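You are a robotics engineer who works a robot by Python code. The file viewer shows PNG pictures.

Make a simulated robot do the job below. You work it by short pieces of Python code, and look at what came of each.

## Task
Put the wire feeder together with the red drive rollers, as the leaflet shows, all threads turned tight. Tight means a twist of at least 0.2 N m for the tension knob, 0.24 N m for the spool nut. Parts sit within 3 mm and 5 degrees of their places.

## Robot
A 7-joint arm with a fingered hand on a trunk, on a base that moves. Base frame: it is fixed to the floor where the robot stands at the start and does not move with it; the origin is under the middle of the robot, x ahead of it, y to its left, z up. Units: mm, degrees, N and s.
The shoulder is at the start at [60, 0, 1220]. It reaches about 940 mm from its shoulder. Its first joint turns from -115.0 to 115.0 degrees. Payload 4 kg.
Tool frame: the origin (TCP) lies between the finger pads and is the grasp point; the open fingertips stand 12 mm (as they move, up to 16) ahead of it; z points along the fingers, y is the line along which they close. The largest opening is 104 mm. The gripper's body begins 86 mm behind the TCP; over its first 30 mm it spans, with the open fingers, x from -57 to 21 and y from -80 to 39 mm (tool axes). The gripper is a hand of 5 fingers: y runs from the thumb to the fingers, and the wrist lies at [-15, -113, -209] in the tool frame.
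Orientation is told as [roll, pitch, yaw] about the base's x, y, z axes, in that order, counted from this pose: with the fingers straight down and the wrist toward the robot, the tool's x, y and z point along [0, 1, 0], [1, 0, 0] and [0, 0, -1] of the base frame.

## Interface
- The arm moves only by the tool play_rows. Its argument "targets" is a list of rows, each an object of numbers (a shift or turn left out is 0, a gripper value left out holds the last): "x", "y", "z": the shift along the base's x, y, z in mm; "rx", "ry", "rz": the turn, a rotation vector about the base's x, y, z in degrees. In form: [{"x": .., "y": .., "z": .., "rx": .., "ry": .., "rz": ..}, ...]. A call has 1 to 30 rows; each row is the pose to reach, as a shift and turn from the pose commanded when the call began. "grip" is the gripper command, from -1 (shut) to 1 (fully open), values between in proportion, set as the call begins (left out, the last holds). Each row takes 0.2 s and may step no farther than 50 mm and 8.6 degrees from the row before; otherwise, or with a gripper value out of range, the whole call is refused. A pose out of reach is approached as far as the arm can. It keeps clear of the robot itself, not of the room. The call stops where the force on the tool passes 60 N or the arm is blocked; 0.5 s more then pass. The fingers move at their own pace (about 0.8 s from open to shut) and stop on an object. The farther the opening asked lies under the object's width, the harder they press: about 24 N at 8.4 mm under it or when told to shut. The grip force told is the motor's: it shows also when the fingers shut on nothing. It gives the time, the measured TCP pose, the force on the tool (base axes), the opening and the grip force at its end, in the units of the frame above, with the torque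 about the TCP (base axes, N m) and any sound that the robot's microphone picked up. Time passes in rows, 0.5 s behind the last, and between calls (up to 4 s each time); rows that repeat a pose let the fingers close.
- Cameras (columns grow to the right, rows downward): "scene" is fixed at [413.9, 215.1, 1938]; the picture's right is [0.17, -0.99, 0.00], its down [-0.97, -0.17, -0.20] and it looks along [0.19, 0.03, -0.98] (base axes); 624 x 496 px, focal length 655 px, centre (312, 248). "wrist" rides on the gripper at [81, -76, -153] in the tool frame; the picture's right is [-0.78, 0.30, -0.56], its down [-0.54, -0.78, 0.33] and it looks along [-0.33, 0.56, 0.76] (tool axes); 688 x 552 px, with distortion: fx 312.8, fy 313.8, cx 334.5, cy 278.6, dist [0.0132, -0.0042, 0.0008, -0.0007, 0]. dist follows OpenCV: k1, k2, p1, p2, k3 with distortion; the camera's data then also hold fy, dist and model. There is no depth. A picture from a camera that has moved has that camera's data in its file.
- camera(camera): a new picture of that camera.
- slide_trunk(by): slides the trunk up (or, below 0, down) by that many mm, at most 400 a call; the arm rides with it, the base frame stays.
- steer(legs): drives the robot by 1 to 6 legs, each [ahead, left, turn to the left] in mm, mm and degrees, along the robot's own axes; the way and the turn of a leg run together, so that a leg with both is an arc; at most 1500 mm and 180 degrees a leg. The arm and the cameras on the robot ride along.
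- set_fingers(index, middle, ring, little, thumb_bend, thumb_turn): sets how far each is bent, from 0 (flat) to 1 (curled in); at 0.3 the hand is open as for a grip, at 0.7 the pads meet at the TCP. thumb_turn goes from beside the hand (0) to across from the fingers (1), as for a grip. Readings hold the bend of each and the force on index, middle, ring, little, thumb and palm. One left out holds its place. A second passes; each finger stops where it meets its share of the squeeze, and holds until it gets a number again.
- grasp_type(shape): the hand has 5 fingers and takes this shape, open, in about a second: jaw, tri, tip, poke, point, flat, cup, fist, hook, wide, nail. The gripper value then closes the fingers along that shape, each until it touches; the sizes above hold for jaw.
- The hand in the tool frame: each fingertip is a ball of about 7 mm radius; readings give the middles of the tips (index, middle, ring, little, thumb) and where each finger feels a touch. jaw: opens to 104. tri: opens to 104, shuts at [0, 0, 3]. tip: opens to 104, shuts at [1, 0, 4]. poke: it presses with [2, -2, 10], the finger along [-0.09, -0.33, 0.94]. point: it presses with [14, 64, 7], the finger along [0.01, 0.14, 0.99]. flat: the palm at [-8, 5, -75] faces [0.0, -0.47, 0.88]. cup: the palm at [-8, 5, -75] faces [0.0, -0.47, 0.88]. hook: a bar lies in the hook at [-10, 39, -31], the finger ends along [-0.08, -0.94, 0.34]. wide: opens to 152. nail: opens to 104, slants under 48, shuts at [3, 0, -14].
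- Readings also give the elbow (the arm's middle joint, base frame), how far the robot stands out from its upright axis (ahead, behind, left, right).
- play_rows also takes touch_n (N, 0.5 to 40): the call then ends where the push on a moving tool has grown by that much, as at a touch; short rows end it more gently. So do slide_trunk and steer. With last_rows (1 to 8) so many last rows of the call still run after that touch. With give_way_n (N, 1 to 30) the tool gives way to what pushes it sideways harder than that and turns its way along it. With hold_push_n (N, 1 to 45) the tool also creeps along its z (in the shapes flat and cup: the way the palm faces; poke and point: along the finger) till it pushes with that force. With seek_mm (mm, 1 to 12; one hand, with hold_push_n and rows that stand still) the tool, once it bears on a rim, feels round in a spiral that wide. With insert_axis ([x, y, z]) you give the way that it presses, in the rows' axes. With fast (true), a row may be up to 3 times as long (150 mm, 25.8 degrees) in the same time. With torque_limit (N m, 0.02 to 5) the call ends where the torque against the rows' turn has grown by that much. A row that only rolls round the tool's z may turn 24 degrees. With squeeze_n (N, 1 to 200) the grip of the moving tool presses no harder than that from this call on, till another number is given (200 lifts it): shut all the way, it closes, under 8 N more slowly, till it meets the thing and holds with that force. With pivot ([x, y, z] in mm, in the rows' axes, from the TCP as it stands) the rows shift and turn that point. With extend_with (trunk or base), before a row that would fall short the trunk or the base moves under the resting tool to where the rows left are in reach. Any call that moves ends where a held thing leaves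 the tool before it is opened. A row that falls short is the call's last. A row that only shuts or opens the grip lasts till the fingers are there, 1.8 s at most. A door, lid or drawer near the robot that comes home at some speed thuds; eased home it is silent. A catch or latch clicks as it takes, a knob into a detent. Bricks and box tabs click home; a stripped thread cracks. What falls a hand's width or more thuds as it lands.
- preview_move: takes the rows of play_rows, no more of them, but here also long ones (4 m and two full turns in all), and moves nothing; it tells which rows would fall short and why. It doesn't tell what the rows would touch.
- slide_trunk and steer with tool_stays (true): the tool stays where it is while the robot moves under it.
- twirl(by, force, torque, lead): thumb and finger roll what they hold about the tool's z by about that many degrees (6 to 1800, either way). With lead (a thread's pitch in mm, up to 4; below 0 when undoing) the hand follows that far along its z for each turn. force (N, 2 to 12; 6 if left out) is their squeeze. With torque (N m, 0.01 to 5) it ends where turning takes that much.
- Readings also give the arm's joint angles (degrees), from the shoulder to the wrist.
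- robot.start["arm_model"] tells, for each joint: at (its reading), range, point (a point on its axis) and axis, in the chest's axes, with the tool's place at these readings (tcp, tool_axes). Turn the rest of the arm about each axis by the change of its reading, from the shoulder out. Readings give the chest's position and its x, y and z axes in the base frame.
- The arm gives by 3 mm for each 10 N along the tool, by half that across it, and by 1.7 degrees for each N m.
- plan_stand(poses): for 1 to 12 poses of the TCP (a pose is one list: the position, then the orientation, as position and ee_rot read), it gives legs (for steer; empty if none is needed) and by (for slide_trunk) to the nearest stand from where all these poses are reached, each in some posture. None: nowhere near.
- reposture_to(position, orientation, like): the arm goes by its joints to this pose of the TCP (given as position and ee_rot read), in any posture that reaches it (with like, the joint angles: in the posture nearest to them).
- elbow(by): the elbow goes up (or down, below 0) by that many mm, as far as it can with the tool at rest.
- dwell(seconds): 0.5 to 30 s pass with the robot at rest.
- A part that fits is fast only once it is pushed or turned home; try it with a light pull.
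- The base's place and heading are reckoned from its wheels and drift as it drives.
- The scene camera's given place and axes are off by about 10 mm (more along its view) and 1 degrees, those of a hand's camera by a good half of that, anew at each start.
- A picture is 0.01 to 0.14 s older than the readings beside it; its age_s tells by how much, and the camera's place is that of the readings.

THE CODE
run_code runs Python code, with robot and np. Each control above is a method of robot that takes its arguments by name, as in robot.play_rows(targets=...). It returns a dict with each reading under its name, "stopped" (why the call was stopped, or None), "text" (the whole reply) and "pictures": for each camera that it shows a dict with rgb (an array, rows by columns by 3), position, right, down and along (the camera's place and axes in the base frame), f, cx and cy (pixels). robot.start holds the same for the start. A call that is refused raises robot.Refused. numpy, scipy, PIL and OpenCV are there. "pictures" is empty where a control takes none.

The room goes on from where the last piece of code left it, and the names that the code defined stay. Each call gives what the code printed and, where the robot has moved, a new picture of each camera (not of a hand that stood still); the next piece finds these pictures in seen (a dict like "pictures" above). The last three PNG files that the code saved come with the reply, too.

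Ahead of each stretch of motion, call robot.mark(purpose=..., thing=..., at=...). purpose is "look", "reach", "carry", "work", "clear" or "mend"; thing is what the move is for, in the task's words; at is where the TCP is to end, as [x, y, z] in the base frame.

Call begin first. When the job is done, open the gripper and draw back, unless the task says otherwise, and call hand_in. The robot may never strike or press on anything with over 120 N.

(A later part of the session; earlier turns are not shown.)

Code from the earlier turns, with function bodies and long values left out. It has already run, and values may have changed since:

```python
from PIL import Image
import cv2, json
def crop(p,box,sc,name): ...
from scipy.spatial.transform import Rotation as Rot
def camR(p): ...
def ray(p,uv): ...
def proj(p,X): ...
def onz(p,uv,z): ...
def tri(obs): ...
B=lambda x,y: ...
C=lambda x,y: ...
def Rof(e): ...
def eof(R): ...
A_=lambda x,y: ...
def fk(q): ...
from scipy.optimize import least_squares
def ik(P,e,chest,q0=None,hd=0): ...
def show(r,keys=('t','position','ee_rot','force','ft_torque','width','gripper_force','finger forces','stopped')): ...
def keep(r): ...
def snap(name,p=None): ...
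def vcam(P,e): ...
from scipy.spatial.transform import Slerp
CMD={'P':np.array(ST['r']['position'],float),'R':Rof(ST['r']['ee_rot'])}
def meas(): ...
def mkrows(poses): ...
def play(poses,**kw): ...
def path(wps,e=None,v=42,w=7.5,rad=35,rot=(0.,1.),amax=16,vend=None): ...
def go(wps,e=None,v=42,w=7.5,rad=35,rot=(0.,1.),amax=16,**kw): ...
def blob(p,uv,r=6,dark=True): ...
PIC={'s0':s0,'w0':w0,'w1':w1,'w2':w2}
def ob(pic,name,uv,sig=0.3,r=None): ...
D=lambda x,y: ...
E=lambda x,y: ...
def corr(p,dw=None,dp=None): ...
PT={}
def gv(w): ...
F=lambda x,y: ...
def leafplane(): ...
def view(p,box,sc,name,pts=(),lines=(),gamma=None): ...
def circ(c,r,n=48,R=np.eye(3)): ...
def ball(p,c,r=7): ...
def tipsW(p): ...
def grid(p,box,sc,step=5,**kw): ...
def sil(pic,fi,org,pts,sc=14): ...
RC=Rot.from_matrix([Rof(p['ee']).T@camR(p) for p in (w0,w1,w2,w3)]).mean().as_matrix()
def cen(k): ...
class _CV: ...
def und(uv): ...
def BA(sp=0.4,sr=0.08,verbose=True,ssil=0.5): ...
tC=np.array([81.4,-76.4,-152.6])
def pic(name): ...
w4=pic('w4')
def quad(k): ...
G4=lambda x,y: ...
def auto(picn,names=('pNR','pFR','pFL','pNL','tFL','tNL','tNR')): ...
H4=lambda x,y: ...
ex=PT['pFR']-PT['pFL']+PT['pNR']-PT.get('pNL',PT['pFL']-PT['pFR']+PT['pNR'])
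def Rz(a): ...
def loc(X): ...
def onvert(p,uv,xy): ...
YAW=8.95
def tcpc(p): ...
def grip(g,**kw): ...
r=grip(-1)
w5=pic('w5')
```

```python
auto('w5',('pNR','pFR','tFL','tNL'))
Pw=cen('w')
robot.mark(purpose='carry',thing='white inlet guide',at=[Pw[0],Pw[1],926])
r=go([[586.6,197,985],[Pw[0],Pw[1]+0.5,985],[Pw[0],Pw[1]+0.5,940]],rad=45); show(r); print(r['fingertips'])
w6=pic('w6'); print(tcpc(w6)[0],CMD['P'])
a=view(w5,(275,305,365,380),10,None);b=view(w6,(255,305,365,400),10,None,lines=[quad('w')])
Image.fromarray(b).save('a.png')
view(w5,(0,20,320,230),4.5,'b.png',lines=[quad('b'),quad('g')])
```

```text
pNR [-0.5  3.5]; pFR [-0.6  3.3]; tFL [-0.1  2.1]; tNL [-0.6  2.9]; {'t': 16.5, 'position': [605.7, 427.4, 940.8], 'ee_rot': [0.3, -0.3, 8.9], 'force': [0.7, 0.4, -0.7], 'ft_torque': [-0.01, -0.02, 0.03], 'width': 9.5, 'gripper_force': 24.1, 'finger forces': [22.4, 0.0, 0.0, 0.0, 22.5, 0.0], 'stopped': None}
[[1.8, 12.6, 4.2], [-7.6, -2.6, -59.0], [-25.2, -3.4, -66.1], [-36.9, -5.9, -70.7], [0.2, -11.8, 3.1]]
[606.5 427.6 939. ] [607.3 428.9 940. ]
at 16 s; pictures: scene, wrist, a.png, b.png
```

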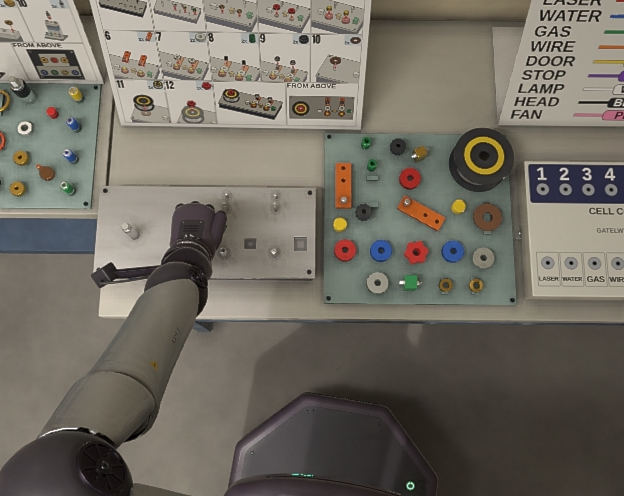

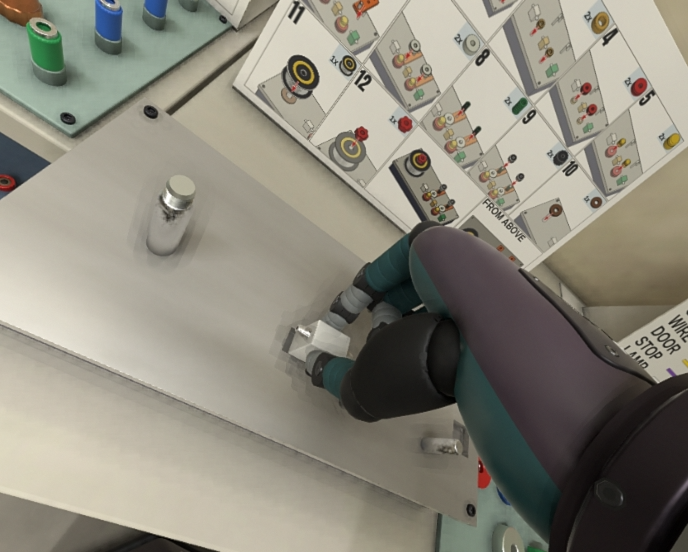

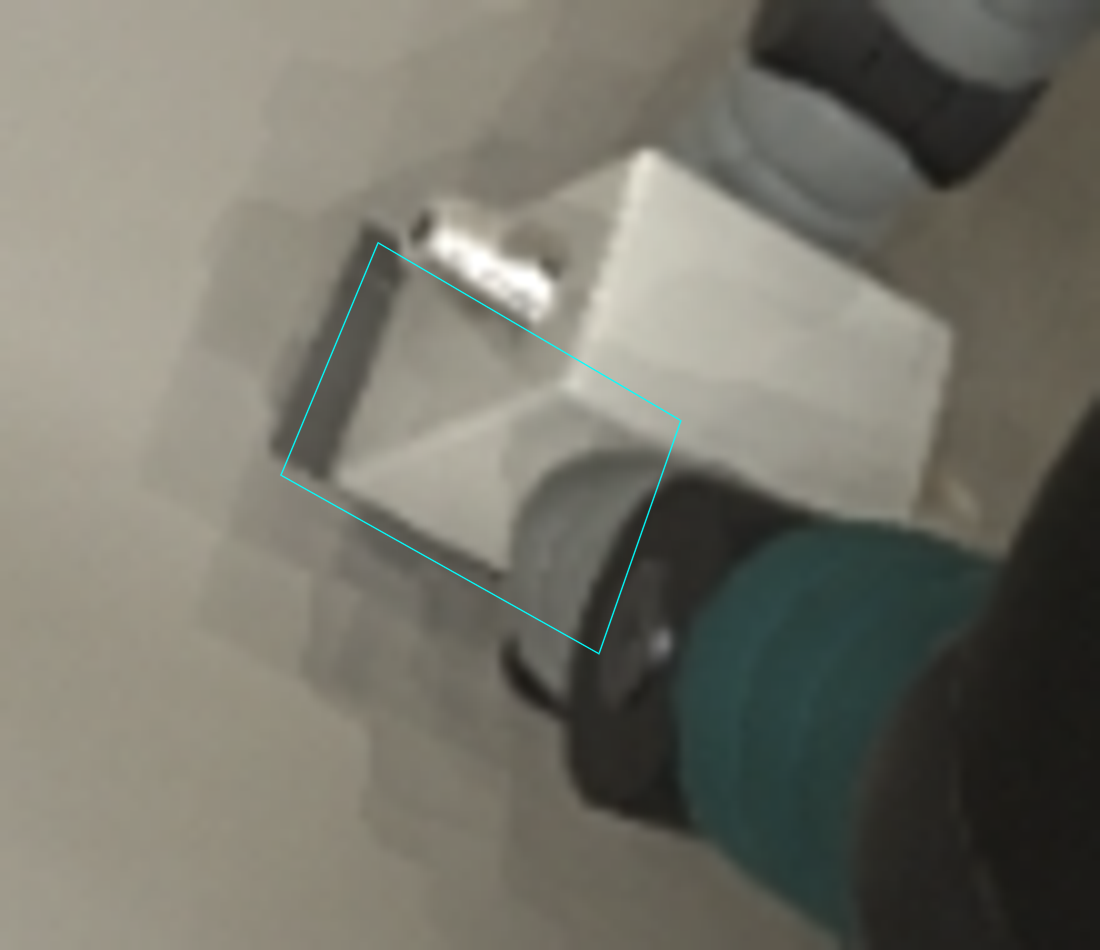

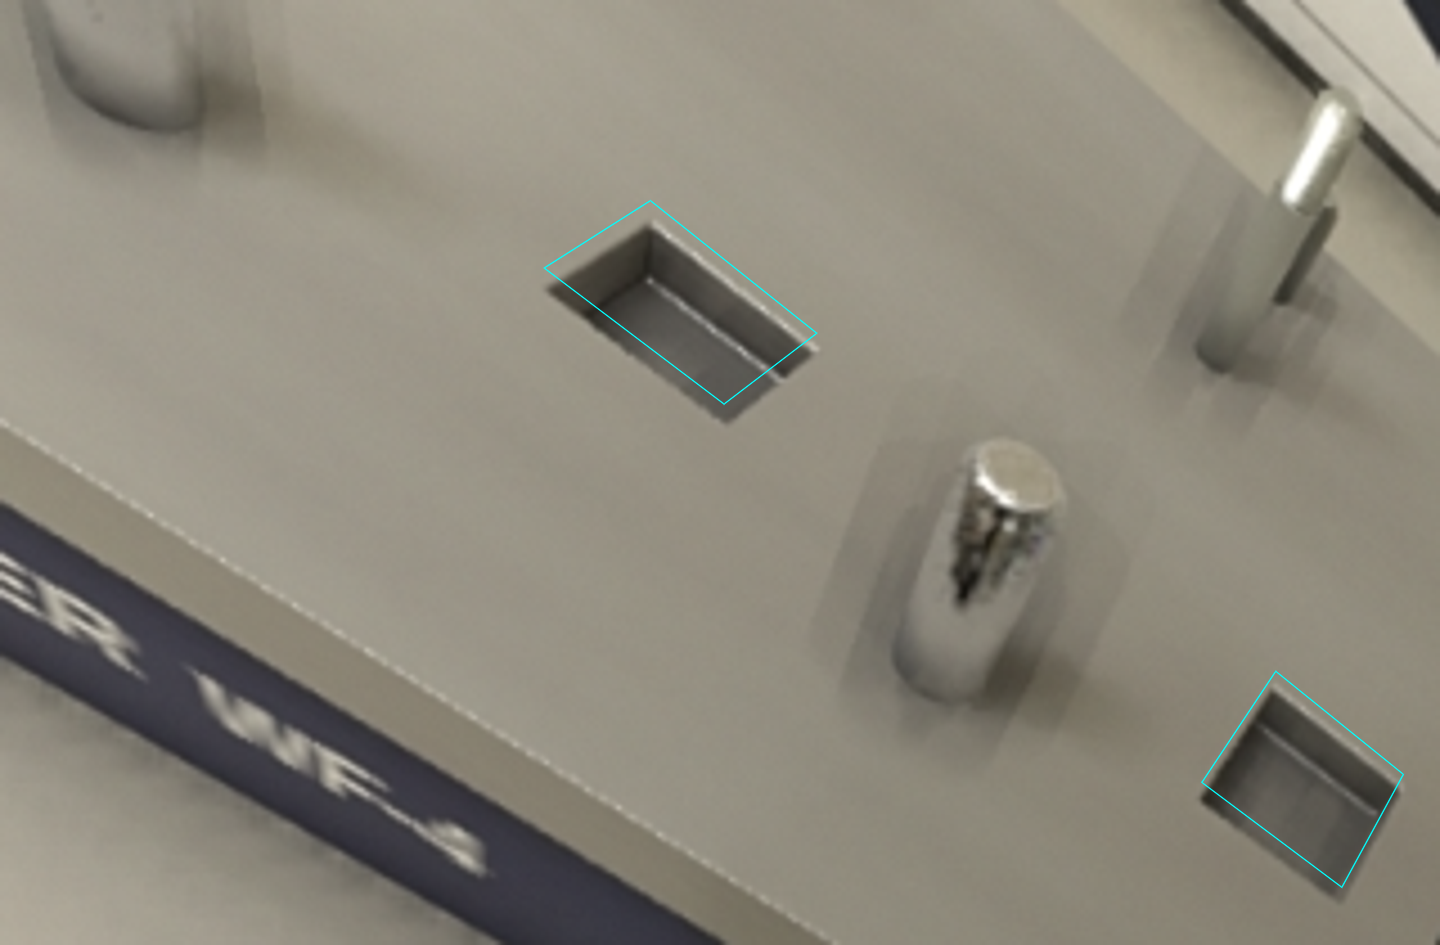

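```python
I5=lambda x,y:(x/4.5-.5,20+y/4.5-.5)
J6=lambda x,y:(255+x/10-.5,305+y/10-.5)
K5=lambda x,y:(270+x/9-.5,290+y/9-.5)
for n,uv in dict(bFL=I5(653,220),bFR=I5(821,349),bNR=I5(728,424),bNL=I5(545,288),gFL=I5(1274,685),gFR=I5(1403,791),gNR=I5(1339,902),gNL=I5(1199,798),sh2=I5(1018,477)).items(): ob('w5',n,uv,0.5)
for n,uv in dict(wFL=J6(368,221),wNL=J6(271,453)).items(): ob('w6',n,uv,0.5)
auto('w6',('pFL','pNR'))
ob('w6','leafBL',(233,86),0.8)
sd=BA(0.8,0.12)
def boxpts(a,b,h): # a along the pinch, b along the tube; origin at the foot
    return {'FL':[a/2,b/2,h],'FR':[a/2,-b/2,h],'NR':[-a/2,-b/2,h],'NL':[-a/2,b/2,h],'fl':[a/2,b/2,0],'fr':[a/2,-b/2,0],'nr':[-a/2,-b/2,0],'nl':[-a/2,b/2,0]}
def boxlines(M,X,R):
    g=lambda ks:np.array([M[k] for k in ks])@R.T+X
    return [g(['FL','FR','NR','NL','FL']),g(['fl','fr','nr','nl','fl'])]+[g([k,k.lower()]) for k in('FL','FR','NR','NL')]
def fitpts(p,M,o,X0,yaw0,sz=0.2,st=1.0):
    c=corr(p); ks=list(o)
    def f(x):
        R=Rot.from_euler('xyz',x[3:],degrees=True).as_matrix()
        return np.r_[((proj(c,np.array([M[k] for k in ks])@R.T+x[:3])-np.array([o[k] for k in ks]))/0.4).ravel(),(x[2]-X0[2])/sz,x[3:5]/st]
    r=least_squares(f,np.r_[X0,0,0,yaw0]); print('fit',r.x,'res',np.round(r.fun[:-3]*0.4,1))
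    return r.x[:3],Rot.from_euler('xyz',r.x[3:],degrees=True).as_matrix()
ZT=PT['tNL'][2]-1.3; ZP=cen('b')[2]; print(ZT,ZP,cen('W'),cen('w'))
MW=boxpts(16,24,28)
X5,R5=fitpts(w5,MW,dict(FL=K5(445,264),FR=K5(724,433),NL=K5(375,484),nl=K5(162,570)),[586,196,ZT],YAW)
c5,c6=corr(w5),corr(w6); Xc=camR(c5).T@(X5-c5['position']); X6=c6['position']+camR(c6)@Xc; print('carried',X6)
X6,R6=fitpts(w6,MW,dict(FL=J6(645,145),FR=J6(953,330),NL=J6(568,388),nl=J6(330,478)),X6,YAW)
print('to pocket',cen('w')-X6,tcpc(w5)[0],tcpc(w6)[0])
view(w6,(255,305,365,400),10,'a.png',lines=[quad('w')]+boxlines(MW,X6,R6))
```

```text
pFL [ 0.2 -0.2]; pNR [-2.7 -3. ]; dw [3.68, -3.15, 3.79, -0.23, 0.32, -0.17] sd [0.54, 0.6, 1.32, 0.13, 0.13, 0.13] rad [6.8 7.5]
ds [2.11, 1.7, -2.0, 0.76, 0.17, 0.31]
s0 rms 0.25 0 [('leafBR', [-1.0, -0.4])]
w0 rms 0.29 [2.64, -0.15, 0.18, 0.01, -0.06, 0.1] []
w1 rms 0.37 [0.17, -0.07, 0.12, -0.03, -0.0, -0.04] [('sh2', [-0.4, -1.5])]
w2 rms 0.36 [0.37, 0.15, -0.39, 0.01, 0.01, -0.02] [('pv1', [-1.0, -0.1])]
w3 rms 0.26 [0.37, 0.35, -0.81, 0.02, -0.04, -0.05] []
w4 rms 0.19 [-0.64, -0.68, -0.25, -0.01, 0.11, -0.02] []
w5 rms 0.17 [0.58, 0.65, 0.53, -0.03, 0.01, 0.06] []
w6 rms 0.22 [-1.04, -0.39, 0.59, -0.0, -0.02, 0.02] []
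866.2664673644151 908.97396262265 [586.5 195.7 894.4] [607.9 428.5 909. ]
fit [585.7 195.6 866.2   0.3   1.7  10.4] res [ 0.1 -0.1  0.7 -0.2 -0.5  0.4 -0.2 -0.2]
carried [606.2 426.9 914.6]
fit [606.4 427.1 914.5   0.6   1.1  10.4] res [ 0.2 -0.4  0.8 -0.2 -0.5  0.4 -0.3  0. ]
to pocket [ 1.5  1.4 -5.5] [585.1 195.8 891.2] [605.4 427.2 939.6]
at 16 s; pictures: a.png
```

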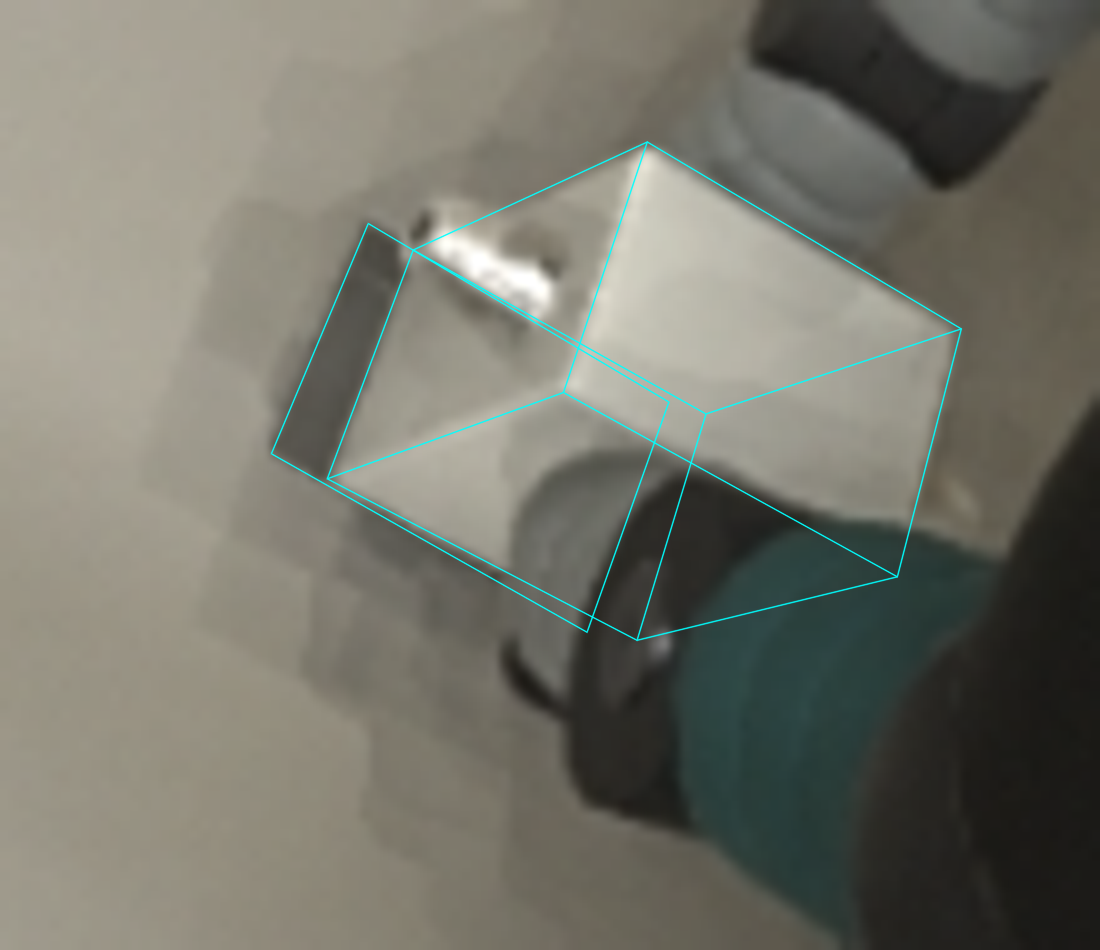

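```python
def lower(d,fast,total,step=1.5,dyaw=0,dR=None,**kw):
    """sideways correction d within the first 'fast' mm of descent, then straight down in short rows"""
    P0=CMD['P'].copy(); R1=(Rz(dyaw) if dR is None else dR)@CMD['R']; d=np.array([d[0],d[1],0.])
    Rm=Slerp([0,1],Rot.from_matrix([CMD['R'],R1]))(0.7).as_matrix()
    ps=[(P0+0.8*d-[0,0,fast*0.4],Rm),(P0+d-[0,0,fast],R1)]
    n=int(np.ceil((total-fast)/step)); ps+=[(P0+d-[0,0,z],R1) for z in np.linspace(fast,total,n+1)[1:]]
    return play(ps,**kw)
r=lower([1.5,1.4],2.5,15,dyaw=-1.1,touch_n=5); print(r['text'])
w7=pic('w7')
view(w7,(255,305,365,400),10,'a.png',lines=[quad('w')])
```

```text
t: 18.9
position: [607.3, 430.0, 927.9]
ee_rot: [0.1, -0.1, 8.0]
force: [-0.1, 0.2, 2.9]
ft_torque: [0.02, -0.04, -0.02]
width: 9.5
gripper_force: 24.1
shape: tip
bend: [0.66, 1.0, 1.0, 1.0, 0.66, 1.0]
finger forces: [23.0, 0.1, 0.0, 0.0, 22.7, 0.0]
fingertips: [[1.8, 12.6, 4.2], [-7.6, -2.6, -59.0], [-25.2, -3.4, -66.1], [-36.9, -5.9, -70.7], [0.2, -11.8, 3.1]]
touch: [[1.4, 9.4, 3.7], -, -, -, [0.1, -6.9, 2.7]]
joint angles: [-70.0, 53.6, -32.6, 108.4, 8.2, -4.5, 39.3]
elbow: [299.7, 387.2, 1428.5]
joints allow a turn about the tool's z of: [170.0, -50.0]
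trunk travel left (down, up): [-800.0, 190.0]
robot x, y, heading: [146.4, 120.0, 0.2]
stands out: [507.0, 276.0, 344.0, 276.0]
chest position: [146.1, 121.7, 1221.3]
chest axes: [[1.0, 0.0007, -0.0009], [-0.0007, 1.0, -0.002], [0.0009, 0.002, 1.0]]
at 19 s; pictures: scene, wrist, a.png
```

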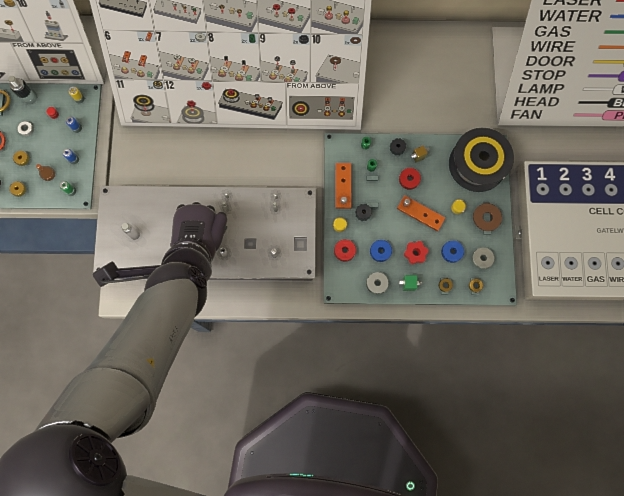

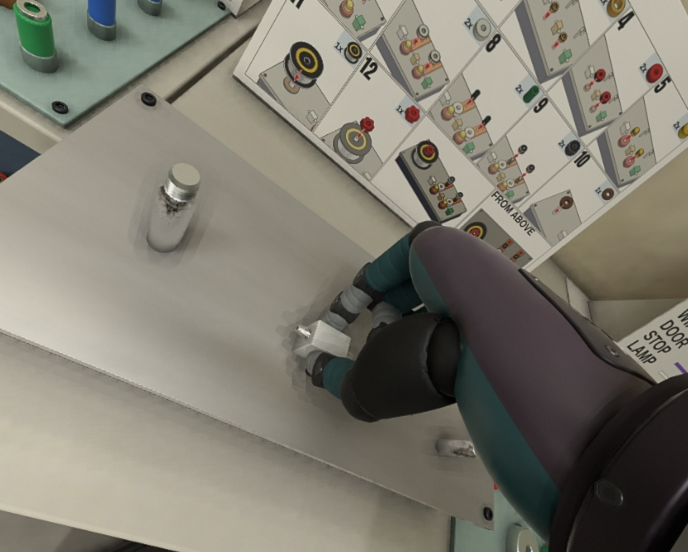

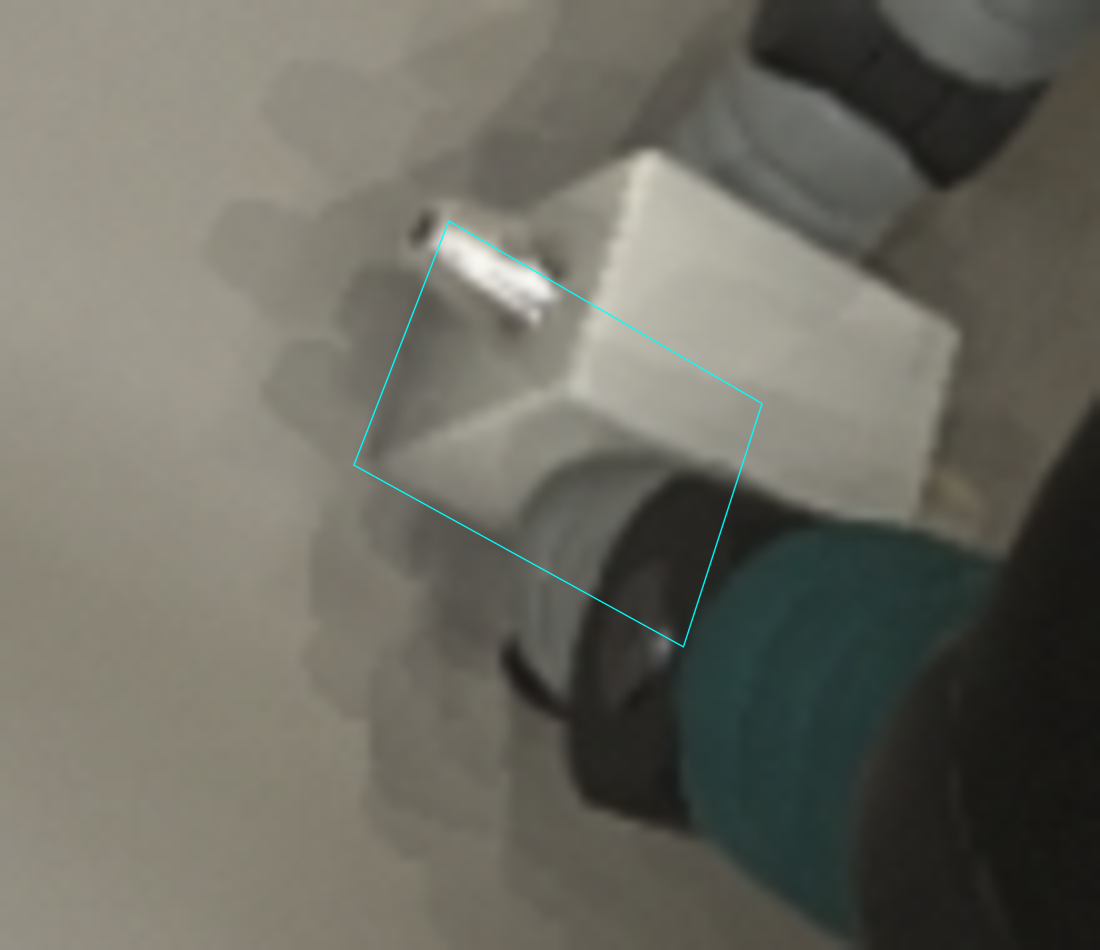

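```python
robot.mark(purpose='work',thing='white inlet guide',at=[607.5,429,925])
P0=CMD['P'].copy()
r=play([(P0-[0,0,z],CMD['R']) for z in (1.5,3,4.5)]); show(r); print(r['text'][-200:]); print(r.get('sound'),r.keys())
w8=pic('w8')
for p in (w6,w7,w8): print(np.round(blob(p,proj(corr(p),PT['pFL'])[0],10),2).tolist(),np.round(blob(p,proj(corr(p),PT['pNR'])[0],9),2).tolist(),tcpc(p)[0],p['tcp'])
```

```text
{'t': 19.8, 'position': [607.5, 430.0, 926.4], 'ee_rot': [0.1, -0.4, 8.1], 'force': [-1.6, -0.2, 11.6], 'ft_torque': [0.0, -0.01, -0.06], 'width': 10.0, 'gripper_force': 24.0, 'finger forces': [23.5, 0.0, 0.1, 0.0, 25.5, 0.0], 'stopped': None}
 x, y, heading: [146.3, 120.0, 0.2]
stands out: [507.0, 276.0, 344.0, 276.0]
chest position: [144.9, 121.7, 1220.8]
chest axes: [[1.0, 0.0007, -0.0001], [-0.0007, 1.0, -0.0015], [0.0001, 0.0015, 1.0]]
None dict_keys(['stopped', 'text', 't', 'position', 'ee_rot', 'force', 'ft_torque', 'width', 'gripper_force', 'shape', 'bend', 'finger forces', 'fingertips', 'touch', 'joint angles', 'elbow', "joints allow a turn about the tool's z of", 'trunk travel left (down, up)', 'robot x, y, heading', 'stands out', 'chest position', 'chest axes', 'pictures'])
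[150.46, 111.81] [470.48, 509.75] [605.4 427.2 939.6] [605.7 427.4 940.8]
[148.29, 99.13] [487.45, 513.27] [607.5 428.4 927.9] [607.3 430.  927.9]
[148.26, 98.85] [489.12, 513.88] [605.1 429.2 925.5] [607.5 430.  926.4]
at 20 s; pictures: scene, wrist
```

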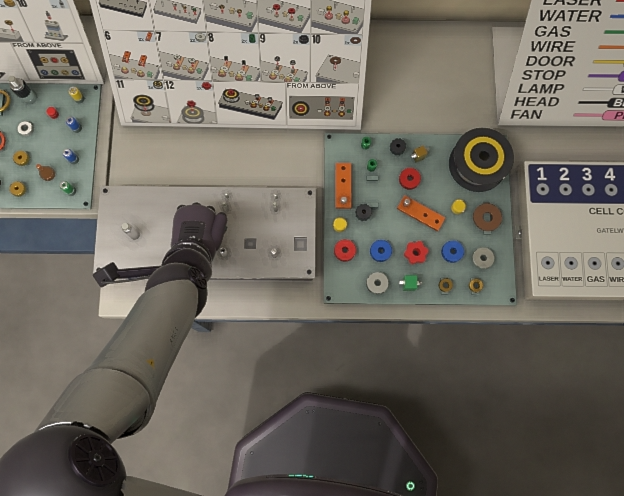

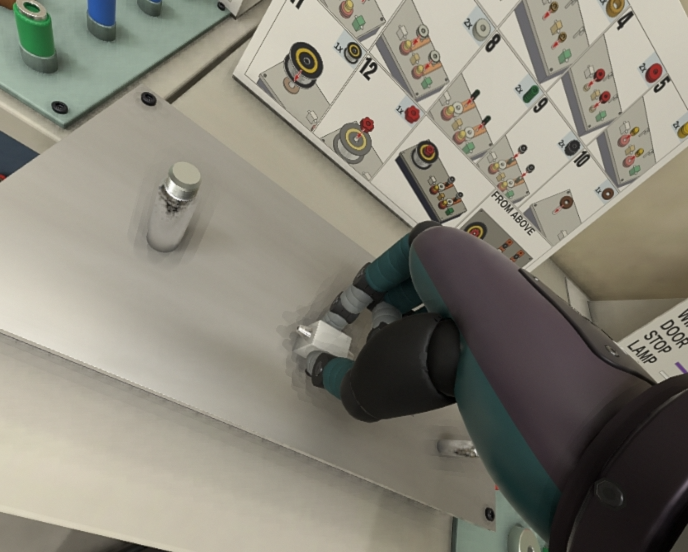

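```python
P0=CMD['P'].copy()
r=play([(P0+[0,0,z],CMD['R']) for z in (3.5,6.5,8,8,8)]); show(r); print(r.get('mean force'))
w9=pic('w9')
for p in (w9,): print(np.round(blob(p,proj(corr(p),PT['pFL'])[0],10),2).tolist(),np.round(blob(p,proj(corr(p),PT['pNR'])[0],9),2).tolist(),tcpc(p)[0],p['tcp'])
Image.fromarray(np.hstack([view(p,(275,305,365,400),6,None) for p in (w7,w8,w9)])).save('a.png')
```

```text
{'t': 20.8, 'position': [607.5, 429.6, 928.2], 'ee_rot': [0.0, -0.1, 8.0], 'force': [0.3, -0.4, 0.1], 'ft_torque': [-0.03, 0.02, -0.03], 'width': 10.1, 'gripper_force': 23.5, 'finger forces': [23.0, 0.0, 0.0, 0.0, 22.9, 0.0], 'stopped': None}
[0.18, 0.11, -0.29]
[148.69, 100.2] [486.73, 513.42] [607.1 429.4 927.3] [607.5 429.6 928.2]
at 21 s; pictures: scene, wrist, a.png
```

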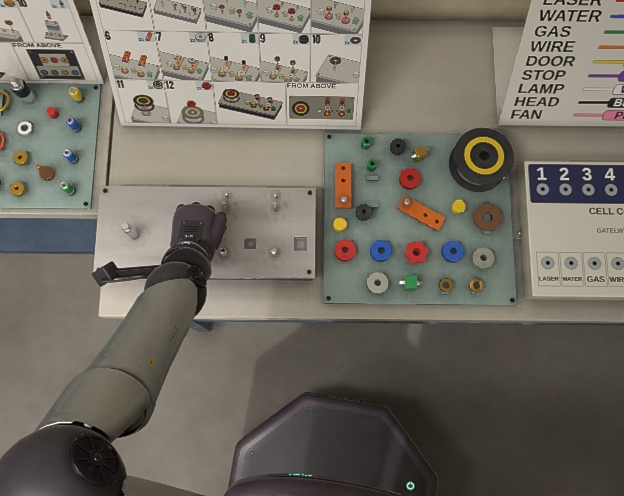

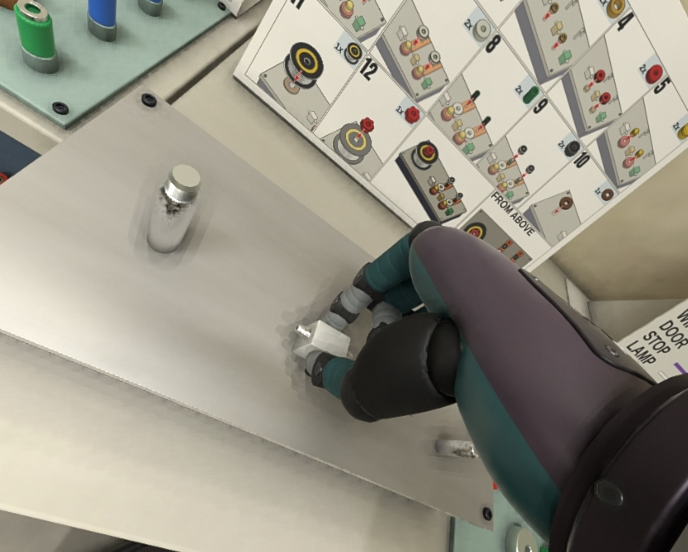

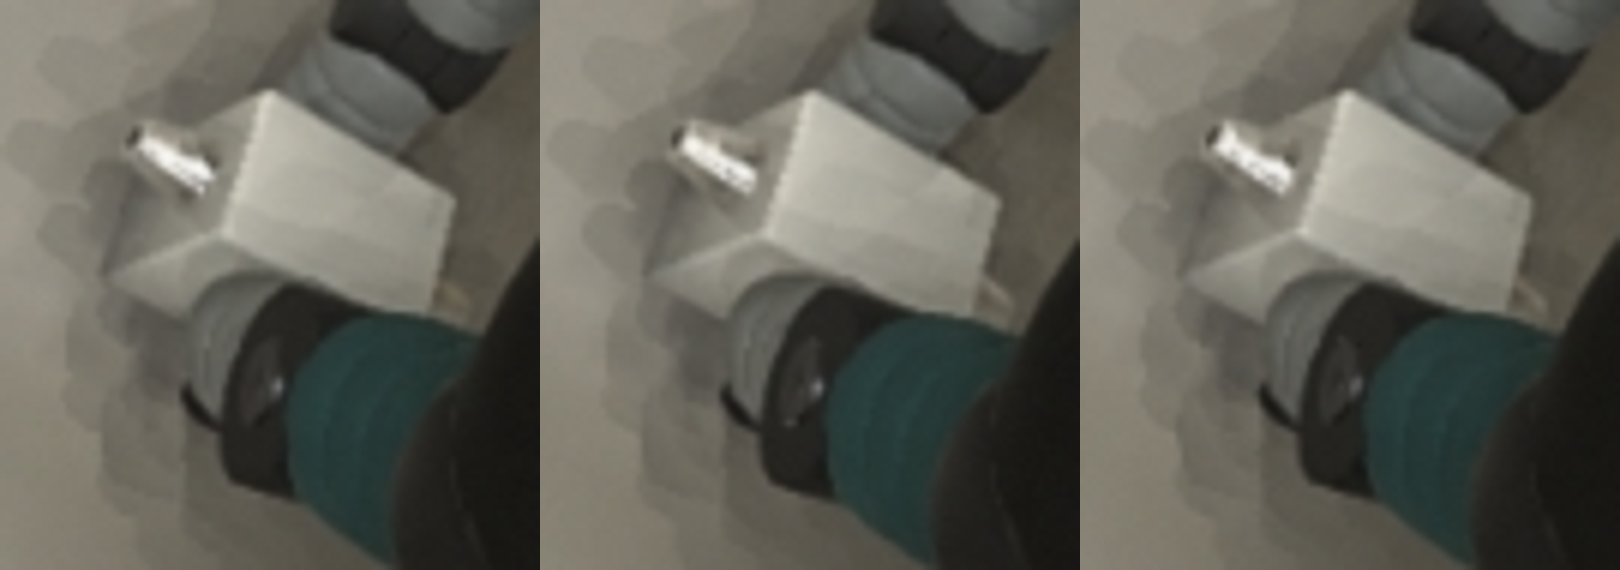

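```python
P0=CMD['P'].copy()
r=play([(P0-[0,0,z],CMD['R']) for z in (3,6,9,12,14.5)]); show(r); print([k for k in r.keys() if 'sound' in k or 'hear' in k],r['fingertips'])
w10=pic('w10')
for p in (w10,): print(np.round(blob(p,proj(corr(p),PT['pFL'])[0],10),2).tolist(),np.round(blob(p,proj(corr(p),PT['pNR'])[0],9),2).tolist(),tcpc(p)[0],p['tcp'])
Image.fromarray(np.hstack([view(p,(275,305,365,400),6,None) for p in (w8,w9,w10)])).save('a.png')
```

```text
{'t': 22.1, 'position': [606.9, 430.9, 925.8], 'ee_rot': [0.3, -0.6, 7.9], 'force': [-3.7, -4.3, 24.9], 'ft_torque': [0.01, 0.04, -0.02], 'width': 10.4, 'gripper_force': 24.2, 'finger forces': [24.9, 0.0, 0.0, 0.0, 28.7, 0.0], 'stopped': None}
[] [[1.7, 10.7, 2.5], [-7.6, -2.6, -59.0], [-25.2, -3.4, -66.1], [-36.9, -5.9, -70.7], [0.2, -11.8, 3.1]]
[148.89, 99.34] [491.76, 514.32] [606.6 430.1 925. ] [606.9 430.9 925.8]
at 22 s; pictures: scene, wrist, a.png
```

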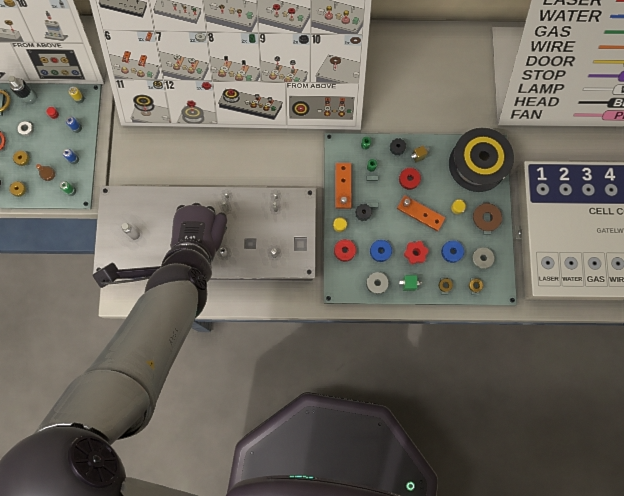

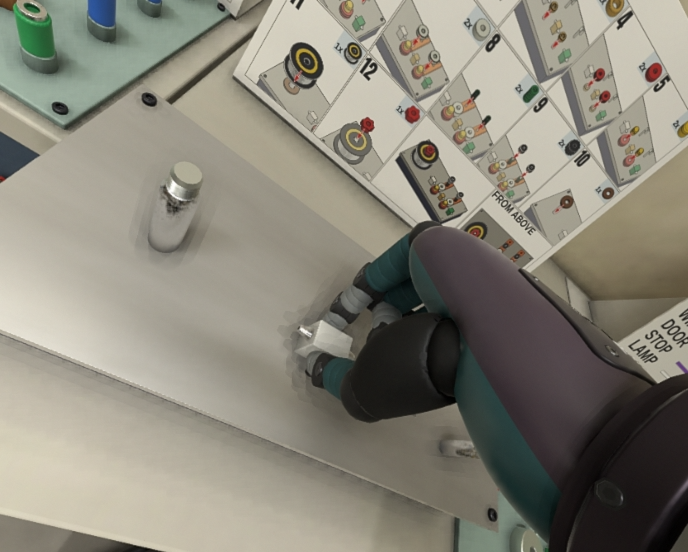

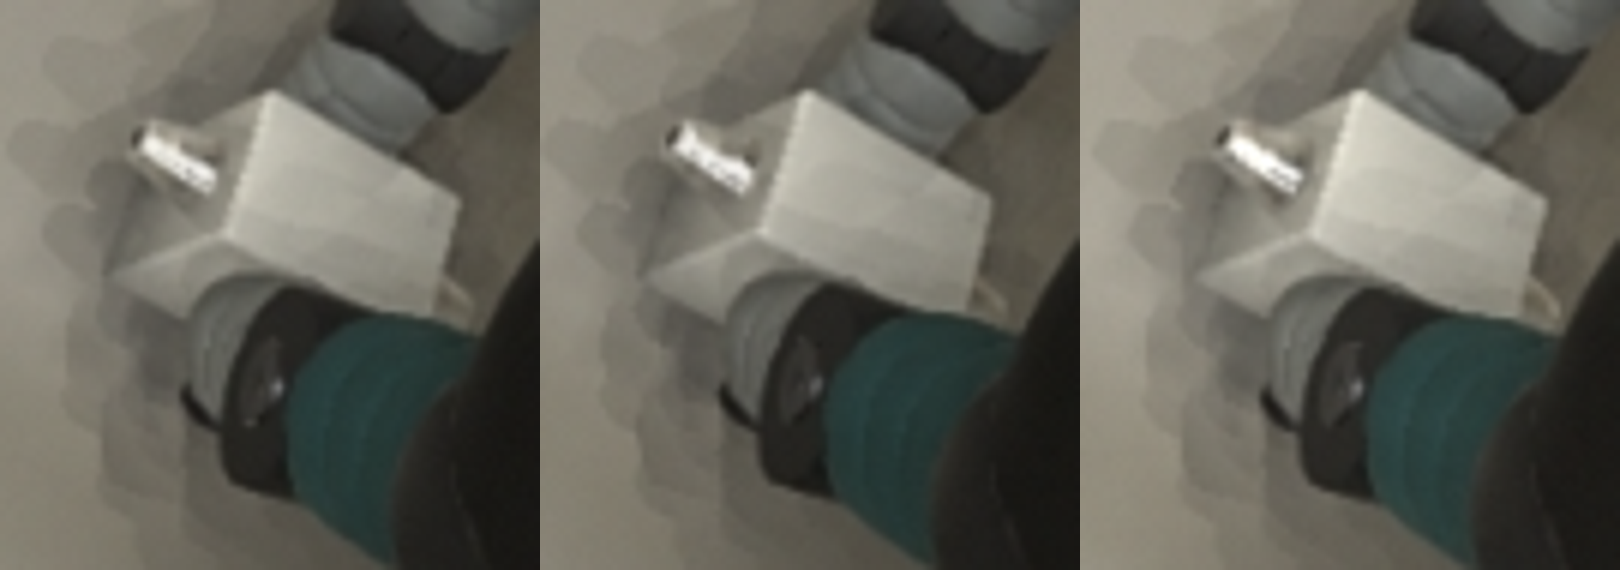

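```python
P0=CMD['P'].copy()
r=play([(P0+[0,0,z],CMD['R']) for z in (7,13,16.5,16.5,16.5)]); show(r); print(r.get('mean force'),CMD['P'])
w11=pic('w11')
for p in (w11,): print(np.round(blob(p,proj(corr(p),PT['pFL'])[0],10),2).tolist(),np.round(blob(p,proj(corr(p),PT['pNR'])[0],9),2).tolist(),tcpc(p)[0],p['tcp'])
Image.fromarray(np.hstack([view(p,(275,305,365,400),6,None) for p in (w9,w10,w11)])).save('a.png')
```

```text
{'t': 23.2, 'position': [607.5, 430.3, 930.3], 'ee_rot': [0.1, -0.1, 8.1], 'force': [2.6, -0.2, -1.3], 'ft_torque': [-0.02, -0.06, -0.04], 'width': 9.8, 'gripper_force': 24.1, 'finger forces': [24.2, 0.0, 0.1, 0.0, 22.1, 0.0], 'stopped': None}
[1.58, -0.23, -0.83] [608.8 430.3 930.5]
[148.78, 102.8] [484.12, 511.95] [608.2 429.  929.1] [607.5 430.3 930.3]
at 23 s; pictures: scene, wrist, a.png
```

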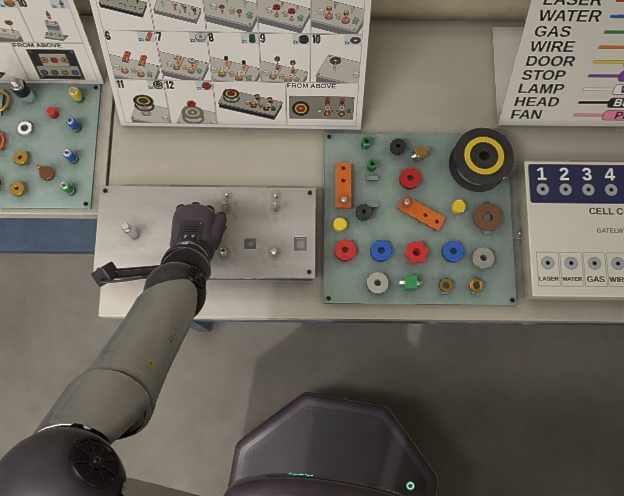

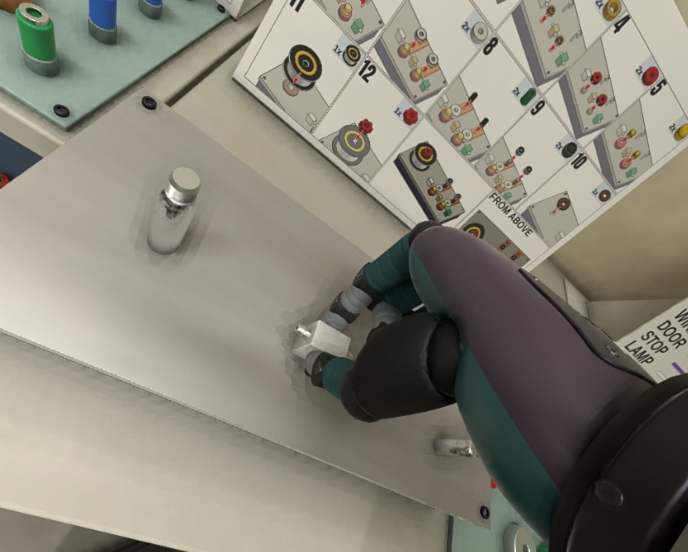

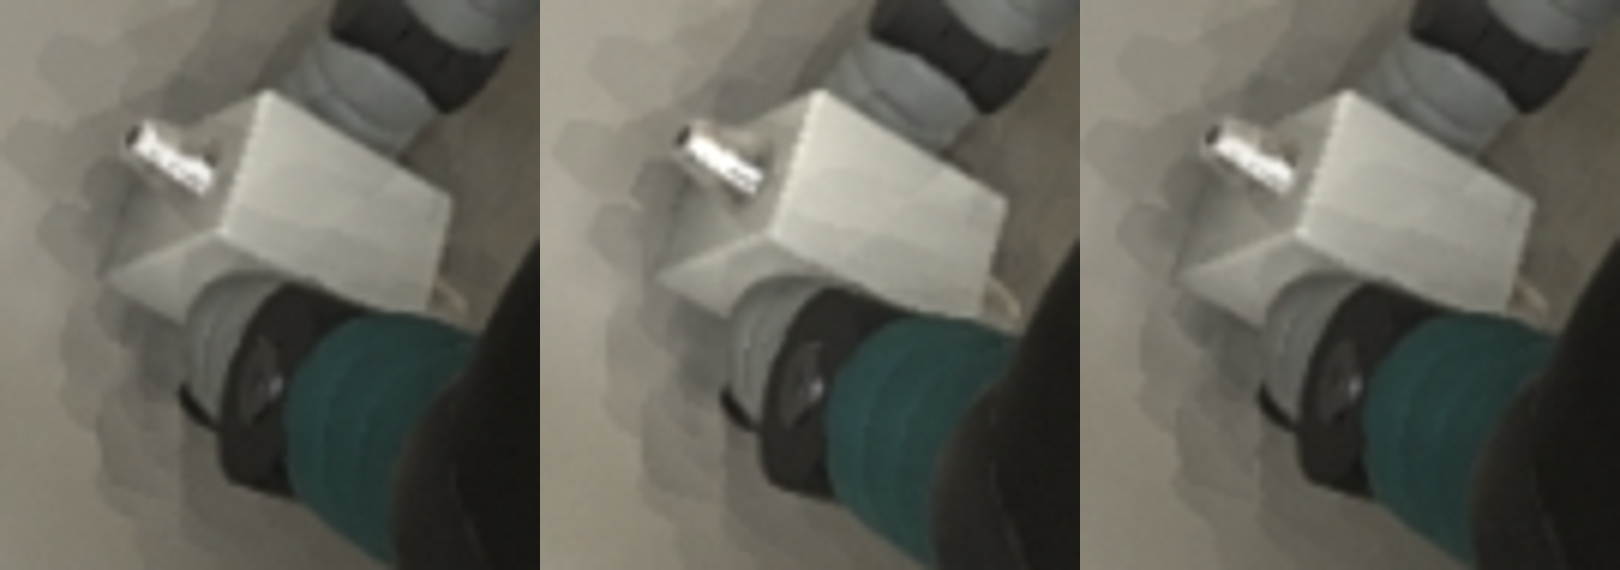

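```python
r=play([(CMD['P']+[-0.5,0,-z],CMD['R']) for z in (3,5.3)]); show(r)
robot.mark(purpose='clear',thing='white inlet guide',at=[608,430,985])
r=grip(gv(40)); show(r)
w12=pic('w12')
from scipy.ndimage import map_coordinates
def gray(p): return p['rgb'].astype(np.float32).mean(2)
def rays(c,uv): 
    if 'dist' in c: return und(uv)@camR(c).T
    d=np.c_[(np.array(uv)-[c['cx'],c['cy']])/c['f'],np.ones(len(uv))]; return (d/np.linalg.norm(d,axis=1)[:,None])@camR(c).T
def hitplane(c,uv,P0,n): d=rays(c,uv); return c['position']+d*(((P0-c['position'])@n)/(d@n))[:,None]
a,e1,e2,LW,LH=leafplane(); LN=np.cross(e1,e2)
FEAT={}
def addfeat(pn,mask,nmax,tag):
    p=PIC[pn]; c=corr(p); g=gray(p)
    m=np.zeros(g.shape,np.uint8); cv2.fillPoly(m,[np.array(mask,np.int32)],255)
    for i,(u,v) in enumerate(cv2.goodFeaturesToTrack(g,nmax,0.05,32,mask=m,blockSize=7).reshape(-1,2)):
        n='L%s%d'%(tag,i); PT[n]=hitplane(c,[[u,v]],a,LN)[0]; FEAT[n]=(pn,np.array([u,v],float)); ob(pn,n,(u,v),0.25)
def match(p,n,srch=7,h=9):
    c=corr(p); rp,ruv=FEAT[n]; rc=corr(PIC[rp]); X=hitplane(rc,[ruv],PT[n],LN)[0]
    if (X-c['position'])@c['along']<30: return None
    uv=proj(c,X)[0]; x0,y0=int(round(uv[0])),int(round(uv[1])); H,W=p['rgb'].shape[:2]; m=h+srch
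    if not(m<=x0<W-m and m<=y0<H-m): return None
    ys,xs=np.mgrid[y0-h:y0+h+1,x0-h:x0+h+1]; q=proj(rc,hitplane(c,np.c_[xs.ravel(),ys.ravel()],X,LN))
    if q.min()<1 or q[:,0].max()>686 or q[:,1].max()>550: return None
    T=map_coordinates(gray(PIC[rp]),[q[:,1],q[:,0]],order=1).reshape(xs.shape).astype(np.float32)
    I=gray(p)[y0-m:y0+m+1,x0-m:x0+m+1]
    cc=cv2.matchTemplate(cv2.GaussianBlur(I,(0,0),0.7),cv2.GaussianBlur(T,(0,0),0.6),cv2.TM_CCOEFF_NORMED); j,i=np.unravel_index(cc.argmax(),cc.shape)
    if cc[j,i]<0.88 or min(i,j)==0 or max(i,j)==2*srch: return None
    Hs=np.array([[cc[j,i-1]-2*cc[j,i]+cc[j,i+1],(cc[j+1,i+1]-cc[j+1,i-1]-cc[j-1,i+1]+cc[j-1,i-1])/4],[0,cc[j-1,i]-2*cc[j,i]+cc[j+1,i]]]); Hs[1,0]=Hs[0,1]
    dd=-np.linalg.solve(Hs,[(cc[j,i+1]-cc[j,i-1])/2,(cc[j+1,i]-cc[j-1,i])/2])
    return None if np.abs(dd).max()>1 else uv+[i-srch,j-srch]+dd
def leafobs(pn):
    k=0
    for n in FEAT:
        if FEAT[n][0]!=pn:
            u=match(PIC[pn],n)
            if u is not None: ob(pn,n,u,0.3); k+=1
    return k
addfeat('w6',[(255,85),(300,15),(670,15),(672,150),(545,240),(480,205),(420,210)],22,'a')
addfeat('w4',[(255,12),(520,12),(400,150)],8,'b')
for pn in ('w7',): auto(pn,('pFL','pNR'))
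print({pn:leafobs(pn) for pn in('s0','w0','w1','w2','w3','w4','w5','w6','w7')})
import time; t0=time.time(); sd=BA(0.8,0.12); print(time.time()-t0)
Lp=np.array([PT[n] for n in FEAT]); print(np.round((Lp-Lp.mean(0))@np.linalg.svd(Lp-Lp.mean(0))[2][2],1))
print(cen('w'),cen('b'),cen('g'),PT['tNL'],sd['pNR'])
```

```text
{'t': 23.9, 'position': [606.7, 428.5, 927.1], 'ee_rot': [0.1, -0.1, 8.1], 'force': [1.7, 0.0, 2.6], 'ft_torque': [0.02, -0.02, 0.02], 'width': 9.8, 'gripper_force': 23.7, 'finger forces': [24.6, 0.0, 0.0, 0.1, 22.6, 0.1], 'stopped': None}
{'t': 25.6, 'position': [606.0, 429.0, 926.3], 'ee_rot': [0.1, 0.0, 8.1], 'force': [0.1, 0.2, 0.3], 'ft_torque': [0.05, 0.01, 0.02], 'width': 40.5, 'gripper_force': 0.0, 'finger forces': [0.0, 0.0, 0.0, 0.0, 0.0, 0.0], 'stopped': None}
pFL [ 0.6 -1.1]; pNR [ 1.8 -0.1]; {'s0': 22, 'w0': 20, 'w1': 28, 'w2': 10, 'w3': 26, 'w4': 3, 'w5': 3, 'w6': 6, 'w7': 27}
dw [3.7, -3.11, 3.75, -0.22, 0.32, -0.14] sd [0.48, 0.58, 1.3, 0.12, 0.1, 0.12] rad [6.8 7.6]
ds [0.54, 2.68, -2.09, 0.82, 0.24, 0.31]
s0 rms 0.19 0 [('leafBR', [-1.0, -0.3])]
w0 rms 0.21 [2.86, 0.19, 0.16, -0.01, -0.01, 0.06] []
w1 rms 0.27 [0.23, -0.19, 0.16, -0.01, 0.02, 0.01] [('sh2', [-0.3, -1.5]), ('st2', [0.1, -1.0])]
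w2 rms 0.27 [0.52, -0.03, -0.48, 0.06, 0.03, 0.01] []
w3 rms 0.19 [0.46, 0.36, -0.71, -0.0, -0.01, -0.06] []
w4 rms 0.17 [-0.7, -0.57, -0.03, -0.0, 0.02, -0.04] []
w5 rms 0.16 [0.59, 0.78, 0.8, -0.02, -0.01, 0.04] []
w6 rms 0.09 [-1.01, -0.48, 0.91, -0.01, -0.0, 0.04] []
w7 rms 0.03 [-0.26, 0.18, -0.78, -0.01, -0.02, -0.04] []
3.1429195404052734
[-0.1  0.  -0.   0.1 -0.   0.   0.1  0.1 -0.  -0.   0.  -0.1 -0.1  0.1  0.1 -0.1  0.2 -0.2  0.  -0.  -0.1  0.1  0.1  0.1  0.2 -0.1 -0.1 -0.2 -0.1  0.1]
[608.  428.5 909.4] [620.7 346.7 909.4] [632.9 267.1 909.4] [558.9 208.3 867.9] [0.8 0.6 1.4]
at 26 s; pictures: scene, wrist
```

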